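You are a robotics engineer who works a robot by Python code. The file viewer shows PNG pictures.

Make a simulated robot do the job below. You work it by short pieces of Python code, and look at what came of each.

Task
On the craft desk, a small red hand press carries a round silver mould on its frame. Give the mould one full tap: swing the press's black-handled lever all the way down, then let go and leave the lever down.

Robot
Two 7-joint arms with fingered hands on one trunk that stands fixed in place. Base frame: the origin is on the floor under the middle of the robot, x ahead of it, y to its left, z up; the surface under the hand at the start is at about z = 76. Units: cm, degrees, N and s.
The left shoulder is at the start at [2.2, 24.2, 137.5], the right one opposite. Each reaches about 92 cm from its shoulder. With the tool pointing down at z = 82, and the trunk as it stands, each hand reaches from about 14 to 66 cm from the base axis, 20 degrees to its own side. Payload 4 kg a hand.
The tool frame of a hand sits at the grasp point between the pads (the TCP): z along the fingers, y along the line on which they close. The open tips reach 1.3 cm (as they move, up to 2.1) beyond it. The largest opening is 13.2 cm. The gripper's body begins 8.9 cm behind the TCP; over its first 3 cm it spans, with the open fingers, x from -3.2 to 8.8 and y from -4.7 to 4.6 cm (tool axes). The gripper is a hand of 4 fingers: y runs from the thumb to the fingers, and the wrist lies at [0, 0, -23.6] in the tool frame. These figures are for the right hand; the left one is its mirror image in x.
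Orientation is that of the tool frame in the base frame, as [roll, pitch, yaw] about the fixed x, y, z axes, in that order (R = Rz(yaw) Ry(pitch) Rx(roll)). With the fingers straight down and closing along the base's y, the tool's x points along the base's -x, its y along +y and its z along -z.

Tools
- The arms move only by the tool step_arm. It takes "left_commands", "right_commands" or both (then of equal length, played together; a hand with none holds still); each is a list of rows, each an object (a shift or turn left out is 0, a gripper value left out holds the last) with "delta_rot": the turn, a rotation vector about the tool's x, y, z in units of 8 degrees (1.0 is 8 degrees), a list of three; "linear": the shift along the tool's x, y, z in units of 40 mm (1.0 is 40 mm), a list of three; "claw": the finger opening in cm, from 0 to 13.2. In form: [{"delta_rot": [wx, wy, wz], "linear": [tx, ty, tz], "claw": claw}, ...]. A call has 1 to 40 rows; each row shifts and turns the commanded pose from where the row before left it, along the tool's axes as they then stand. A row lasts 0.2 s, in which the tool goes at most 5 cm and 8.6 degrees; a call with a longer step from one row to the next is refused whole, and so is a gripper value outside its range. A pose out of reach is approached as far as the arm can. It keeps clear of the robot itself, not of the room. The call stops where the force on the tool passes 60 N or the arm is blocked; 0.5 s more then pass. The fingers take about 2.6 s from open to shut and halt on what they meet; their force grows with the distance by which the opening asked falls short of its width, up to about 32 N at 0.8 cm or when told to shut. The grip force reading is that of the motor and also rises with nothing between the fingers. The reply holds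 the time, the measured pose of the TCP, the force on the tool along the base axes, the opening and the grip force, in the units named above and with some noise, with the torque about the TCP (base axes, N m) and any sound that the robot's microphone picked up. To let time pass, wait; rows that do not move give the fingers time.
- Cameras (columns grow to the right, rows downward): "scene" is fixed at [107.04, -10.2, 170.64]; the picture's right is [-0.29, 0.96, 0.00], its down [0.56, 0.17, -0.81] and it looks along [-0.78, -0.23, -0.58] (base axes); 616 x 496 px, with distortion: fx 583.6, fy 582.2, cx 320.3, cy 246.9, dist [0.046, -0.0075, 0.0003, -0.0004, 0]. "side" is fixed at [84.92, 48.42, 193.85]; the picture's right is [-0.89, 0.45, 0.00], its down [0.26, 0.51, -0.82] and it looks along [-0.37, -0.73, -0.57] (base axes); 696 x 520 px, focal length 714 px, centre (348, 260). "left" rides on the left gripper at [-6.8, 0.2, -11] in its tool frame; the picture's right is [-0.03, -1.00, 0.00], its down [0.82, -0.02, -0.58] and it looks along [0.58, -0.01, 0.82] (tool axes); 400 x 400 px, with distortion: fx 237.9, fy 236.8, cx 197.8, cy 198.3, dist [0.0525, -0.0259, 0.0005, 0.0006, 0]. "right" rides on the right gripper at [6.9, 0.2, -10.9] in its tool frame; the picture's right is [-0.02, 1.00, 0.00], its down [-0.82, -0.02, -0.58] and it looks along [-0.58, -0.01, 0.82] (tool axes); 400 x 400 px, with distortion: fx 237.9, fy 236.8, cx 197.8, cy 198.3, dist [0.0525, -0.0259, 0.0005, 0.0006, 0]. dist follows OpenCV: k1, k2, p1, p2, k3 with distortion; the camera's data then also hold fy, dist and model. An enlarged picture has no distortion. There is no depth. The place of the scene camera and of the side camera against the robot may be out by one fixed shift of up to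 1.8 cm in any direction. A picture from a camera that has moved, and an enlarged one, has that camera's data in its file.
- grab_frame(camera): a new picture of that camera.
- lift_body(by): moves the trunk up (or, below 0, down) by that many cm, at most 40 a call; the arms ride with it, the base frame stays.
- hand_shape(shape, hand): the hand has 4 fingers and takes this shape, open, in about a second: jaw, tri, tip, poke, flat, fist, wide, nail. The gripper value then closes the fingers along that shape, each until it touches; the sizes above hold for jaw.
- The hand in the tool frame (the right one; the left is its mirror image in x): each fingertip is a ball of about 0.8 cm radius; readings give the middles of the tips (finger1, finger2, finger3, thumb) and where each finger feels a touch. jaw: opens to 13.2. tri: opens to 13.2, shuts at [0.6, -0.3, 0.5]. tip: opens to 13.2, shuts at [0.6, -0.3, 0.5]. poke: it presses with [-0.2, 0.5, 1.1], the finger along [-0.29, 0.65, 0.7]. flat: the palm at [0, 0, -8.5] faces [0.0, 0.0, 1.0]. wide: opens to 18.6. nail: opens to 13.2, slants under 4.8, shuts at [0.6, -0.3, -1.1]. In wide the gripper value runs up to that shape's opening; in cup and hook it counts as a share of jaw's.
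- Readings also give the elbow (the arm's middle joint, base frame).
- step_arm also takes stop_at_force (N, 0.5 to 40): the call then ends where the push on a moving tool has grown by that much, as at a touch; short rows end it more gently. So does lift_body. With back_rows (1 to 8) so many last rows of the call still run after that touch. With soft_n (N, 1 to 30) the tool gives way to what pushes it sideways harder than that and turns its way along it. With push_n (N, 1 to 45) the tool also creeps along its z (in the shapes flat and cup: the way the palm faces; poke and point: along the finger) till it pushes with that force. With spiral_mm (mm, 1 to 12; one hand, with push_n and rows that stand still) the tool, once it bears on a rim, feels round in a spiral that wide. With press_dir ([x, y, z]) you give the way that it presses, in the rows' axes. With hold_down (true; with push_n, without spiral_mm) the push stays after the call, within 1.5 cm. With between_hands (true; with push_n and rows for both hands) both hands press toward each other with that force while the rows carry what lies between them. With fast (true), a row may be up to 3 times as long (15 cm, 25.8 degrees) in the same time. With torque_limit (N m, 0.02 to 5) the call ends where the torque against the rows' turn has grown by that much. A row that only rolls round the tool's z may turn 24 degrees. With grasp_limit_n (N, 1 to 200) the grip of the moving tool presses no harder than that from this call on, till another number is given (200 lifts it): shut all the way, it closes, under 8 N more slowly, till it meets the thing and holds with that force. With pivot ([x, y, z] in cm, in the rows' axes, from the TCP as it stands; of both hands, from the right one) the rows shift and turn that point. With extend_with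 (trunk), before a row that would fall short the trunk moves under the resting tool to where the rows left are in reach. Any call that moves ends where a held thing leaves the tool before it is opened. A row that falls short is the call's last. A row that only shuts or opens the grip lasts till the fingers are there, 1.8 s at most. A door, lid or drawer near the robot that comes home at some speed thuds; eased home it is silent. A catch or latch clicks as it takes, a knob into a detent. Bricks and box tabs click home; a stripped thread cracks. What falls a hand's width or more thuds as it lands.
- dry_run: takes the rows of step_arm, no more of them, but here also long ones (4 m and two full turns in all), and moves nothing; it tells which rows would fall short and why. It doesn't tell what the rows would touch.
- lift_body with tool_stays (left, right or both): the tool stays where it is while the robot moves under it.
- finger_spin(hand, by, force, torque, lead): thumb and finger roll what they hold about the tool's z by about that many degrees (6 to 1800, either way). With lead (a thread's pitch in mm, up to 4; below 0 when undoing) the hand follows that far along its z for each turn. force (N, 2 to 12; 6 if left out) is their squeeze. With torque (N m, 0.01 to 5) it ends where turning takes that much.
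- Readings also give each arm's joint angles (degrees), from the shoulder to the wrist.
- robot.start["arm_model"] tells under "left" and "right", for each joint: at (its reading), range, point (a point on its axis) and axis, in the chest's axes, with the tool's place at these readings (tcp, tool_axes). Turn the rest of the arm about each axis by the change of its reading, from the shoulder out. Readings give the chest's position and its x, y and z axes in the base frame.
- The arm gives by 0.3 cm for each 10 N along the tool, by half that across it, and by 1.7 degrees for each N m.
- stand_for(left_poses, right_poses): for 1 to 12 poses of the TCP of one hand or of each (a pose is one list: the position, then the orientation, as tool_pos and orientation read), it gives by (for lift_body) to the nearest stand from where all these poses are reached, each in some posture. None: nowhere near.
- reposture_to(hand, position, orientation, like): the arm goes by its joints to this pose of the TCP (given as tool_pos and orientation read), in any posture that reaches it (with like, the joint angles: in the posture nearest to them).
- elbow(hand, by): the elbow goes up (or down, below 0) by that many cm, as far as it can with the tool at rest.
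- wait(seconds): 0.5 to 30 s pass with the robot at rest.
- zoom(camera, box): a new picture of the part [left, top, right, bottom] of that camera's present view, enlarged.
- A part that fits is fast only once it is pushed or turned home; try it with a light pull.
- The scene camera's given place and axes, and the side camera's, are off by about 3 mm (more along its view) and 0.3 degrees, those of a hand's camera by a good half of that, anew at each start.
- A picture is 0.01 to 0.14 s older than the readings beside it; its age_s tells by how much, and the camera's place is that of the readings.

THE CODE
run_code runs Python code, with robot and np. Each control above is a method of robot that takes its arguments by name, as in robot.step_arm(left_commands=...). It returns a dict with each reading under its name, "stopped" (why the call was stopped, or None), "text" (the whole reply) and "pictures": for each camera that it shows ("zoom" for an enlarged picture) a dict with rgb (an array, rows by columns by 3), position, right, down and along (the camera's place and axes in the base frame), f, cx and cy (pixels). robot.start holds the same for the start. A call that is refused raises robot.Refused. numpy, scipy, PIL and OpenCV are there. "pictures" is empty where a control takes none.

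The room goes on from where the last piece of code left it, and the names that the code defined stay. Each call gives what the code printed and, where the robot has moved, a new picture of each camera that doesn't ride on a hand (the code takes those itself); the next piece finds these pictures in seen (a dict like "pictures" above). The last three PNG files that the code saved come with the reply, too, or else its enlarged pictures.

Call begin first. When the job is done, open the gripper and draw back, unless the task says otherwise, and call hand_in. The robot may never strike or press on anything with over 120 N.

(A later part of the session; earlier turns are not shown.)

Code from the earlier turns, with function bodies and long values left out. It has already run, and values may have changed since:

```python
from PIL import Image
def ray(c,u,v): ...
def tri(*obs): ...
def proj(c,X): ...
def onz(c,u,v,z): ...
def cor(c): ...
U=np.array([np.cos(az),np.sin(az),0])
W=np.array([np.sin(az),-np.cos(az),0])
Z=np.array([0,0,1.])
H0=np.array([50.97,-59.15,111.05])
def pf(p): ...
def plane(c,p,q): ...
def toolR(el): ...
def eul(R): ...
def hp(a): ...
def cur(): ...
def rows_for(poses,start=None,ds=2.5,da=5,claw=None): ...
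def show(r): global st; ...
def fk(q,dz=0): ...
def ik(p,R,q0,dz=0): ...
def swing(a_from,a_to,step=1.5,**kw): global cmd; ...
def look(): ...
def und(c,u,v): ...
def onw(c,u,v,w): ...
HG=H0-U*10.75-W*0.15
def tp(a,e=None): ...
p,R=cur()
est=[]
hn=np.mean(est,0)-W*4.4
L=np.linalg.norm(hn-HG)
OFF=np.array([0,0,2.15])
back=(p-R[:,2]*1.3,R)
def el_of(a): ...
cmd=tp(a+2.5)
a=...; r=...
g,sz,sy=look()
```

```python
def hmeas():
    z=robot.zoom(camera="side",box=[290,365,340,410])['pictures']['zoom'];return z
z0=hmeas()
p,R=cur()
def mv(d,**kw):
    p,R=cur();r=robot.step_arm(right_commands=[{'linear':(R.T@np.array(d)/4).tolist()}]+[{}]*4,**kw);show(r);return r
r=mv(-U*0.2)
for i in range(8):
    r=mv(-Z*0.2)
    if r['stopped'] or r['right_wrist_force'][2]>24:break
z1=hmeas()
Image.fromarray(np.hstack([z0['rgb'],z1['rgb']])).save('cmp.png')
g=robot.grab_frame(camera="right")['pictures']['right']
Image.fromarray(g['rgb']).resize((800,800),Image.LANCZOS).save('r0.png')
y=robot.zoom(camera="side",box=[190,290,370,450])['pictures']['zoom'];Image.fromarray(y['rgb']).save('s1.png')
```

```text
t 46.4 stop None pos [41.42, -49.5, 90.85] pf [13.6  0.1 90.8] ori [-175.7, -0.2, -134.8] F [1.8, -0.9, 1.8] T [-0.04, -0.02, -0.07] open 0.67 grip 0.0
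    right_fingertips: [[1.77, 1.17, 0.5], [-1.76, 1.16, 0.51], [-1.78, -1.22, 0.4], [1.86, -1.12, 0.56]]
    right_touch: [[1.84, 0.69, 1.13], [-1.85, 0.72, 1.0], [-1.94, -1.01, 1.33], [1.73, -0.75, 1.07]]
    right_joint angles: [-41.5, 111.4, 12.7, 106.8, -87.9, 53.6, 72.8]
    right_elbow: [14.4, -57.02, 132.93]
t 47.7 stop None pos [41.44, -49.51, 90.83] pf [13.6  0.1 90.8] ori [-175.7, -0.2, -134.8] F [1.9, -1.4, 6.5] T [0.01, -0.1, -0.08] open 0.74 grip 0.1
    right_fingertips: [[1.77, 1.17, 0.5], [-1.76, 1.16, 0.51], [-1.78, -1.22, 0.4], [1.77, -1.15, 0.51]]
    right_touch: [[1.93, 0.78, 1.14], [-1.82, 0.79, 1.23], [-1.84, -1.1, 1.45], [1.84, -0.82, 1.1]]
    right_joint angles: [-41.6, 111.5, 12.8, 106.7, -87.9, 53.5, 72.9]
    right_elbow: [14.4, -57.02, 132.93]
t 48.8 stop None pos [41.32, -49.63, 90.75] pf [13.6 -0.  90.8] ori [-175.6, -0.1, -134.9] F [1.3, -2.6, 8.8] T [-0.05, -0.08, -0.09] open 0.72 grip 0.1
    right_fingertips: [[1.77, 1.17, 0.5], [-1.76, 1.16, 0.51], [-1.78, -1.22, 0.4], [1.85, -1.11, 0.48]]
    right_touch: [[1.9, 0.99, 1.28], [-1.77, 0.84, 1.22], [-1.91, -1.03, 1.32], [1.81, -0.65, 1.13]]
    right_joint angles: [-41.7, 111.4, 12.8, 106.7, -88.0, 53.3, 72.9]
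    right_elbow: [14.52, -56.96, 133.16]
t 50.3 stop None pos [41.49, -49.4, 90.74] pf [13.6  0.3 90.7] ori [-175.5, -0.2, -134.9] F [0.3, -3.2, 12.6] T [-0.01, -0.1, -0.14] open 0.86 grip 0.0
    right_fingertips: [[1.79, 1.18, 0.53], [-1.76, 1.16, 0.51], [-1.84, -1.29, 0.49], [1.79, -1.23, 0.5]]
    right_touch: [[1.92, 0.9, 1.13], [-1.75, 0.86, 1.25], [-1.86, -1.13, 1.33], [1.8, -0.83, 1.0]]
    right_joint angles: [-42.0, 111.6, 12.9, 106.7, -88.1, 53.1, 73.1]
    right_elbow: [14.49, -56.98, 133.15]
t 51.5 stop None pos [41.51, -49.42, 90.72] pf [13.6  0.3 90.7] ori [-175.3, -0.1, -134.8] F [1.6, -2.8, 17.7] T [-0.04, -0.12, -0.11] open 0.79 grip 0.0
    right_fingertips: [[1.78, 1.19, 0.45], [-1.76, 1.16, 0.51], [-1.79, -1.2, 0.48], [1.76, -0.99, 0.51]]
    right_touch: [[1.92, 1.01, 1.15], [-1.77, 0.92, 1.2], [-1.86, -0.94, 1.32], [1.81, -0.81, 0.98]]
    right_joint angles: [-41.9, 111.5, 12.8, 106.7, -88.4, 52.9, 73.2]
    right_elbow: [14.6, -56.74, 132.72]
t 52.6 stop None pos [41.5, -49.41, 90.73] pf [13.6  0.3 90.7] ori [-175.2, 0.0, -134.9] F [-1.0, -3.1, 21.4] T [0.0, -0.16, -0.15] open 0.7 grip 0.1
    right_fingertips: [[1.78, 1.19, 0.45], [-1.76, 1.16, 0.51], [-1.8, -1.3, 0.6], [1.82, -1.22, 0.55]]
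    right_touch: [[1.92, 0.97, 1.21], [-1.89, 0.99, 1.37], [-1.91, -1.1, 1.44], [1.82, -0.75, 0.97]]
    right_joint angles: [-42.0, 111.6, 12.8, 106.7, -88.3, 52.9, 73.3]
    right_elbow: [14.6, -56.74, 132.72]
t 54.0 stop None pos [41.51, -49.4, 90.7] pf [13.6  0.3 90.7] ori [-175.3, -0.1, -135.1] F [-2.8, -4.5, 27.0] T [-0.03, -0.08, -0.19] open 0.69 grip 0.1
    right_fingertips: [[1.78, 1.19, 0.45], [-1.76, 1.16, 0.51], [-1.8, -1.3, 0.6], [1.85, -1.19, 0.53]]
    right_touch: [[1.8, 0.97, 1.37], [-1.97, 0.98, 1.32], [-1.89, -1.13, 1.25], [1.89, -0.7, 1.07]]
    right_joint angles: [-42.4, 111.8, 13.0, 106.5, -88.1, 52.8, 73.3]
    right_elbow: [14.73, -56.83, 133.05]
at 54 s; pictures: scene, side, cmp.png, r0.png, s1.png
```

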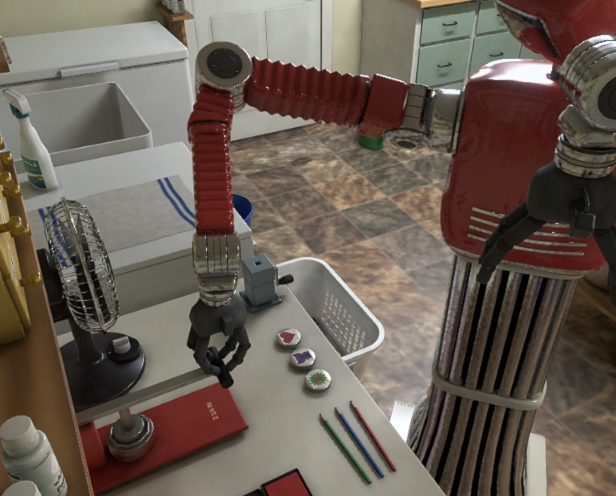

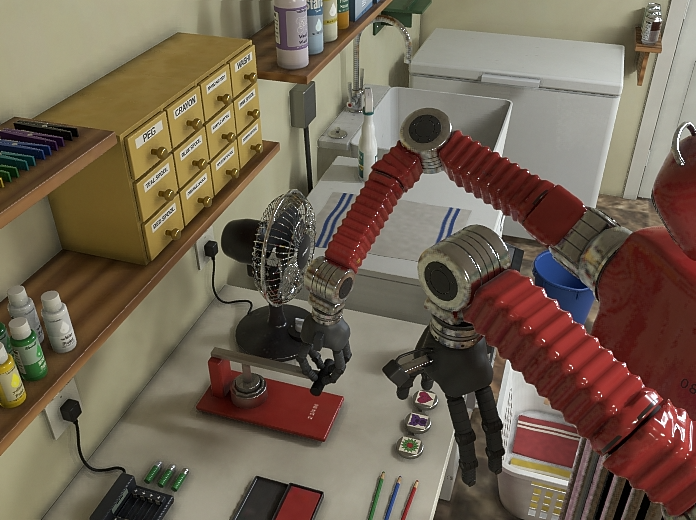

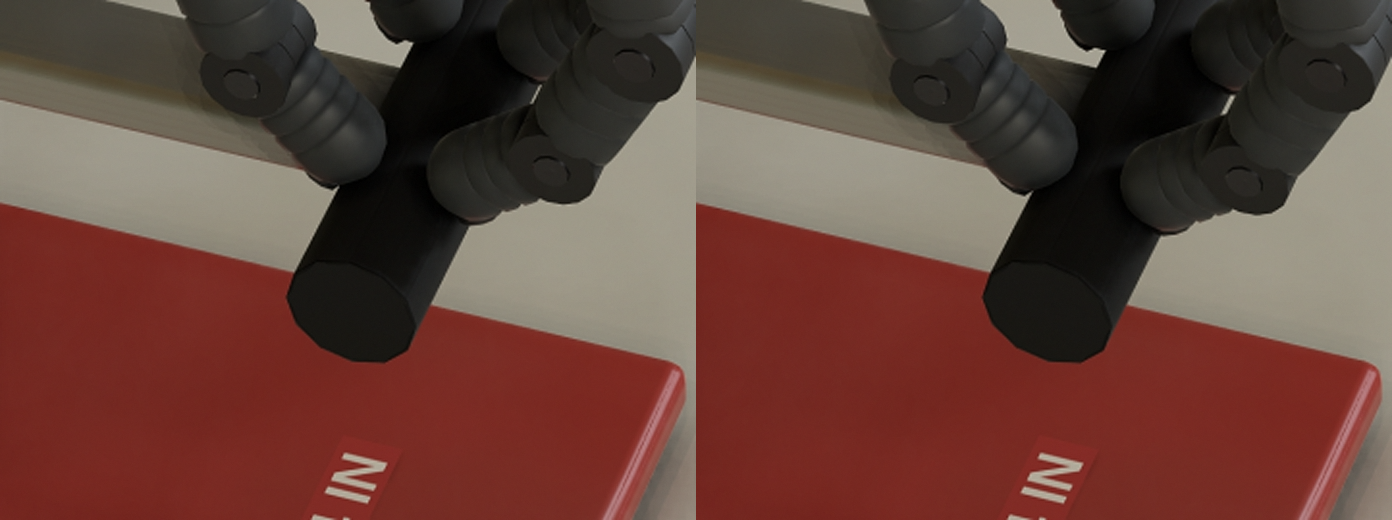

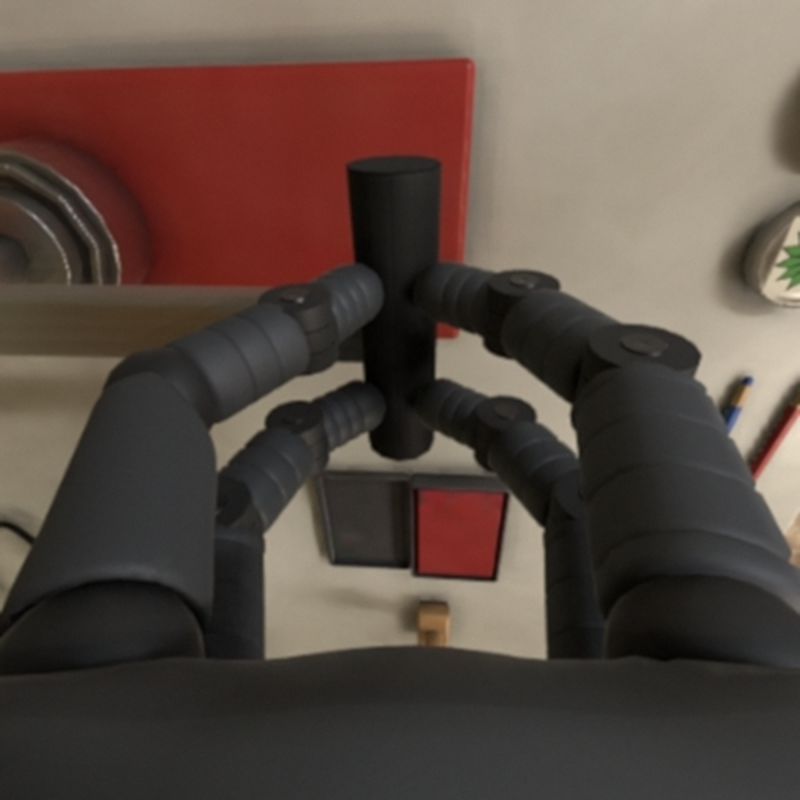

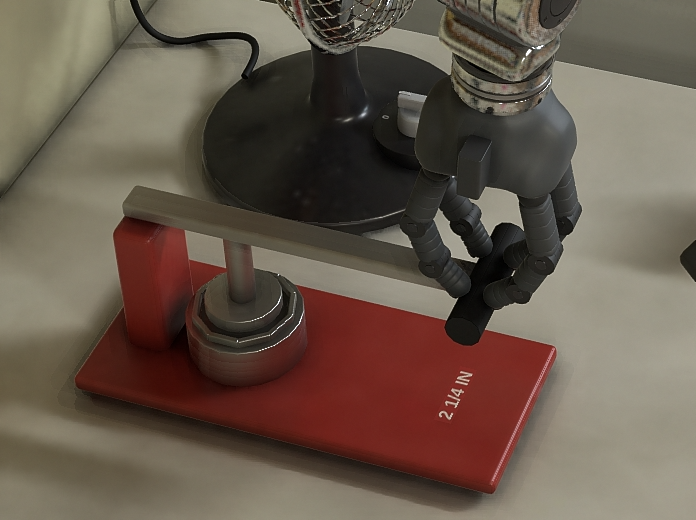

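```python
p,R=cur()
r=robot.step_arm(right_commands=rows_for([(p+Z*2.5,R)],ds=0.4)+rows_for([(p+Z*10,R)],start=(p+Z*2.5,R),ds=1.5));show(r)
p,R=cur()
r=robot.step_arm(right_commands=rows_for([(p+Z*16+U*10,R)],ds=1.5,claw=13.2)+[{}]*3);show(r)
r=robot.wait(seconds=4);show(r)
z2=hmeas()
Image.fromarray(np.hstack([z1['rgb'],z2['rgb']])).save('cmp.png')
z=robot.zoom(camera="scene",box=[60,300,280,496])['pictures']['zoom'];Image.fromarray(z['rgb']).save('s0.png')
y=robot.zoom(camera="side",box=[190,290,370,450])['pictures']['zoom'];Image.fromarray(y['rgb']).save('s1.png')
x,e=tri((cor(z),454,214),(cor(y),463,331));print('handle end',pf(x),e,'hinge',pf(HG))
```

```text
t 56.9 stop None pos [41.3, -49.64, 99.57] pf [13.6 -0.  99.6] ori [-176.0, -0.3, -134.7] F [0.7, -0.3, -0.4] T [-0.01, -0.04, 0.01] open 0.6 grip 0.2
    right_fingertips: [[1.76, 1.14, 0.55], [-1.84, 1.16, 0.51], [-1.79, -1.11, 0.53], [1.96, -1.08, 0.63]]
    right_joint angles: [-23.2, 108.9, 8.9, 109.5, -83.0, 67.0, 69.4]
    right_elbow: [10.75, -57.57, 134.74]
t 60.1 stop None pos [33.94, -42.61, 115.61] pf [ 23.7  -0.2 115.6] ori [-176.0, -0.3, -134.7] F [0.4, -0.8, 0.0] T [0.0, -0.03, 0.0] open 13.21 grip 0.0
    right_fingertips: [[1.77, 7.44, 0.52], [-1.81, 7.31, 0.44], [-1.72, -7.32, 0.46], [1.94, -7.42, 0.57]]
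    right_joint angles: [10.0, 110.5, 5.8, 124.3, -69.4, 89.2, 78.6]
    right_elbow: [4.09, -57.08, 138.29]
t 64.1 stop None pos [33.96, -42.62, 115.6] pf [ 23.7  -0.2 115.6] ori [-176.0, -0.3, -134.7] F [0.9, 0.2, -0.4] T [-0.02, -0.01, -0.02] open 13.21 grip 0.0
    right_fingertips: [[1.77, 7.44, 0.52], [-1.81, 7.31, 0.44], [-1.72, -7.32, 0.46], [1.94, -7.42, 0.57]]
    right_joint angles: [10.0, 110.5, 5.8, 124.3, -69.4, 89.2, 78.6]
    right_elbow: [4.09, -57.08, 138.29]
handle end [13.6  4.  89.2] [0.13, 0.13] hinge [-10.8  -0.1  88.8]
at 64 s; pictures: scene, side, cmp.png, s0.png, s1.png
```

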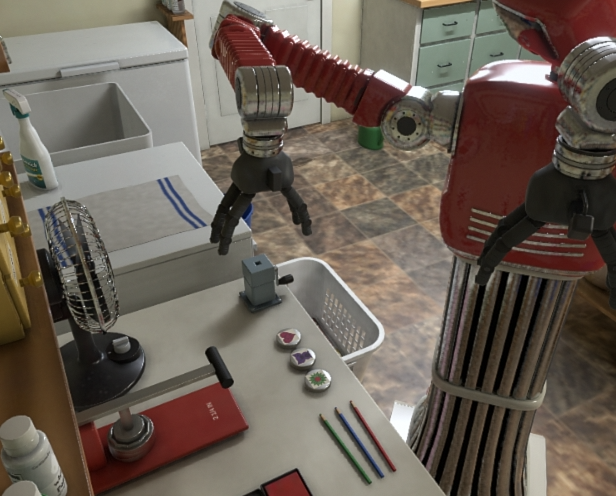

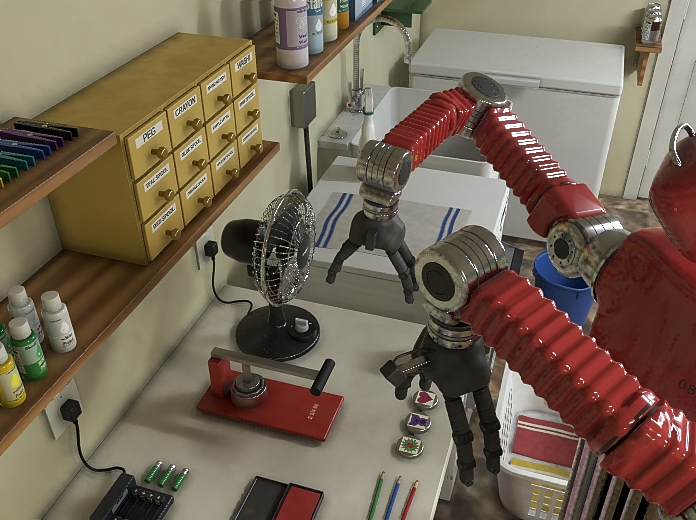

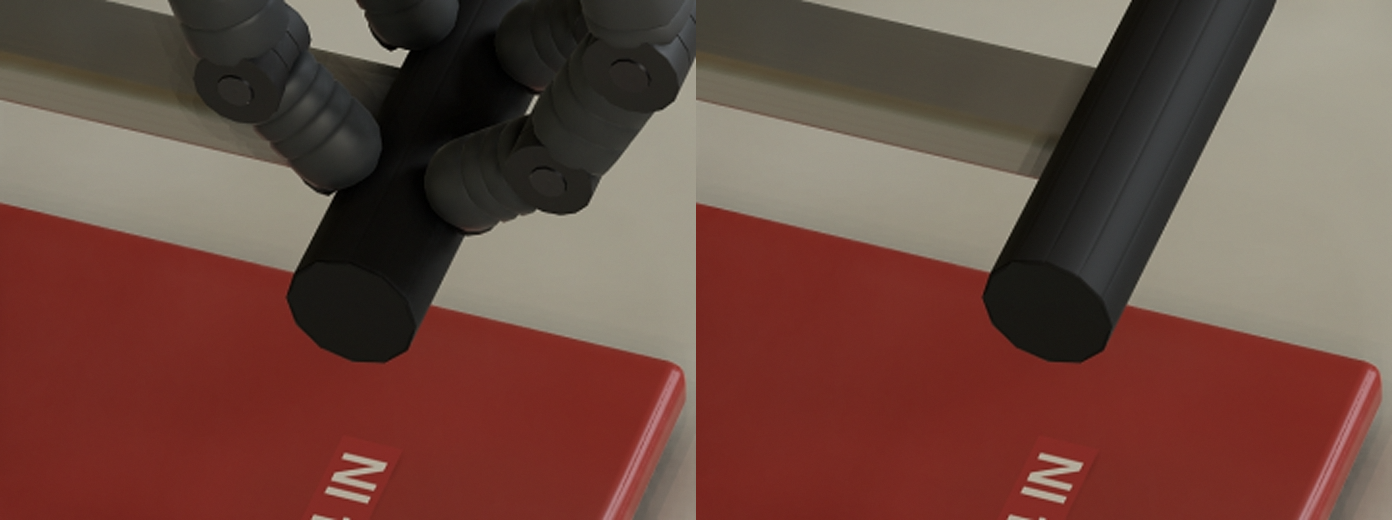

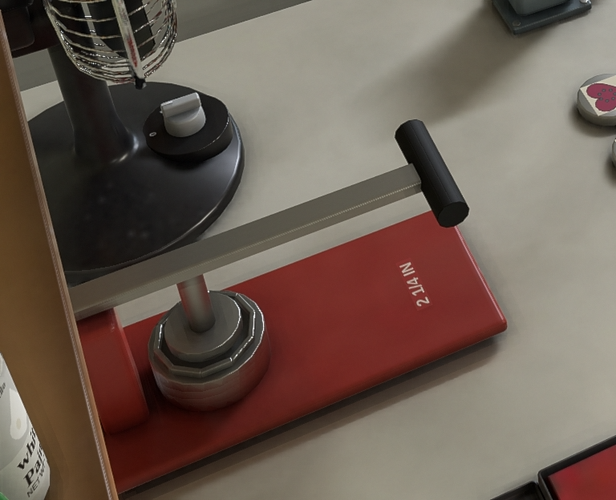

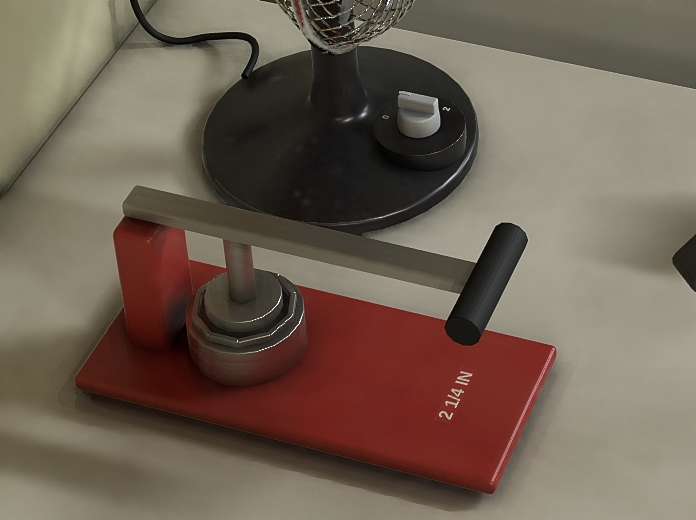

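Request:
hand_in()

```text
Handed in.
```

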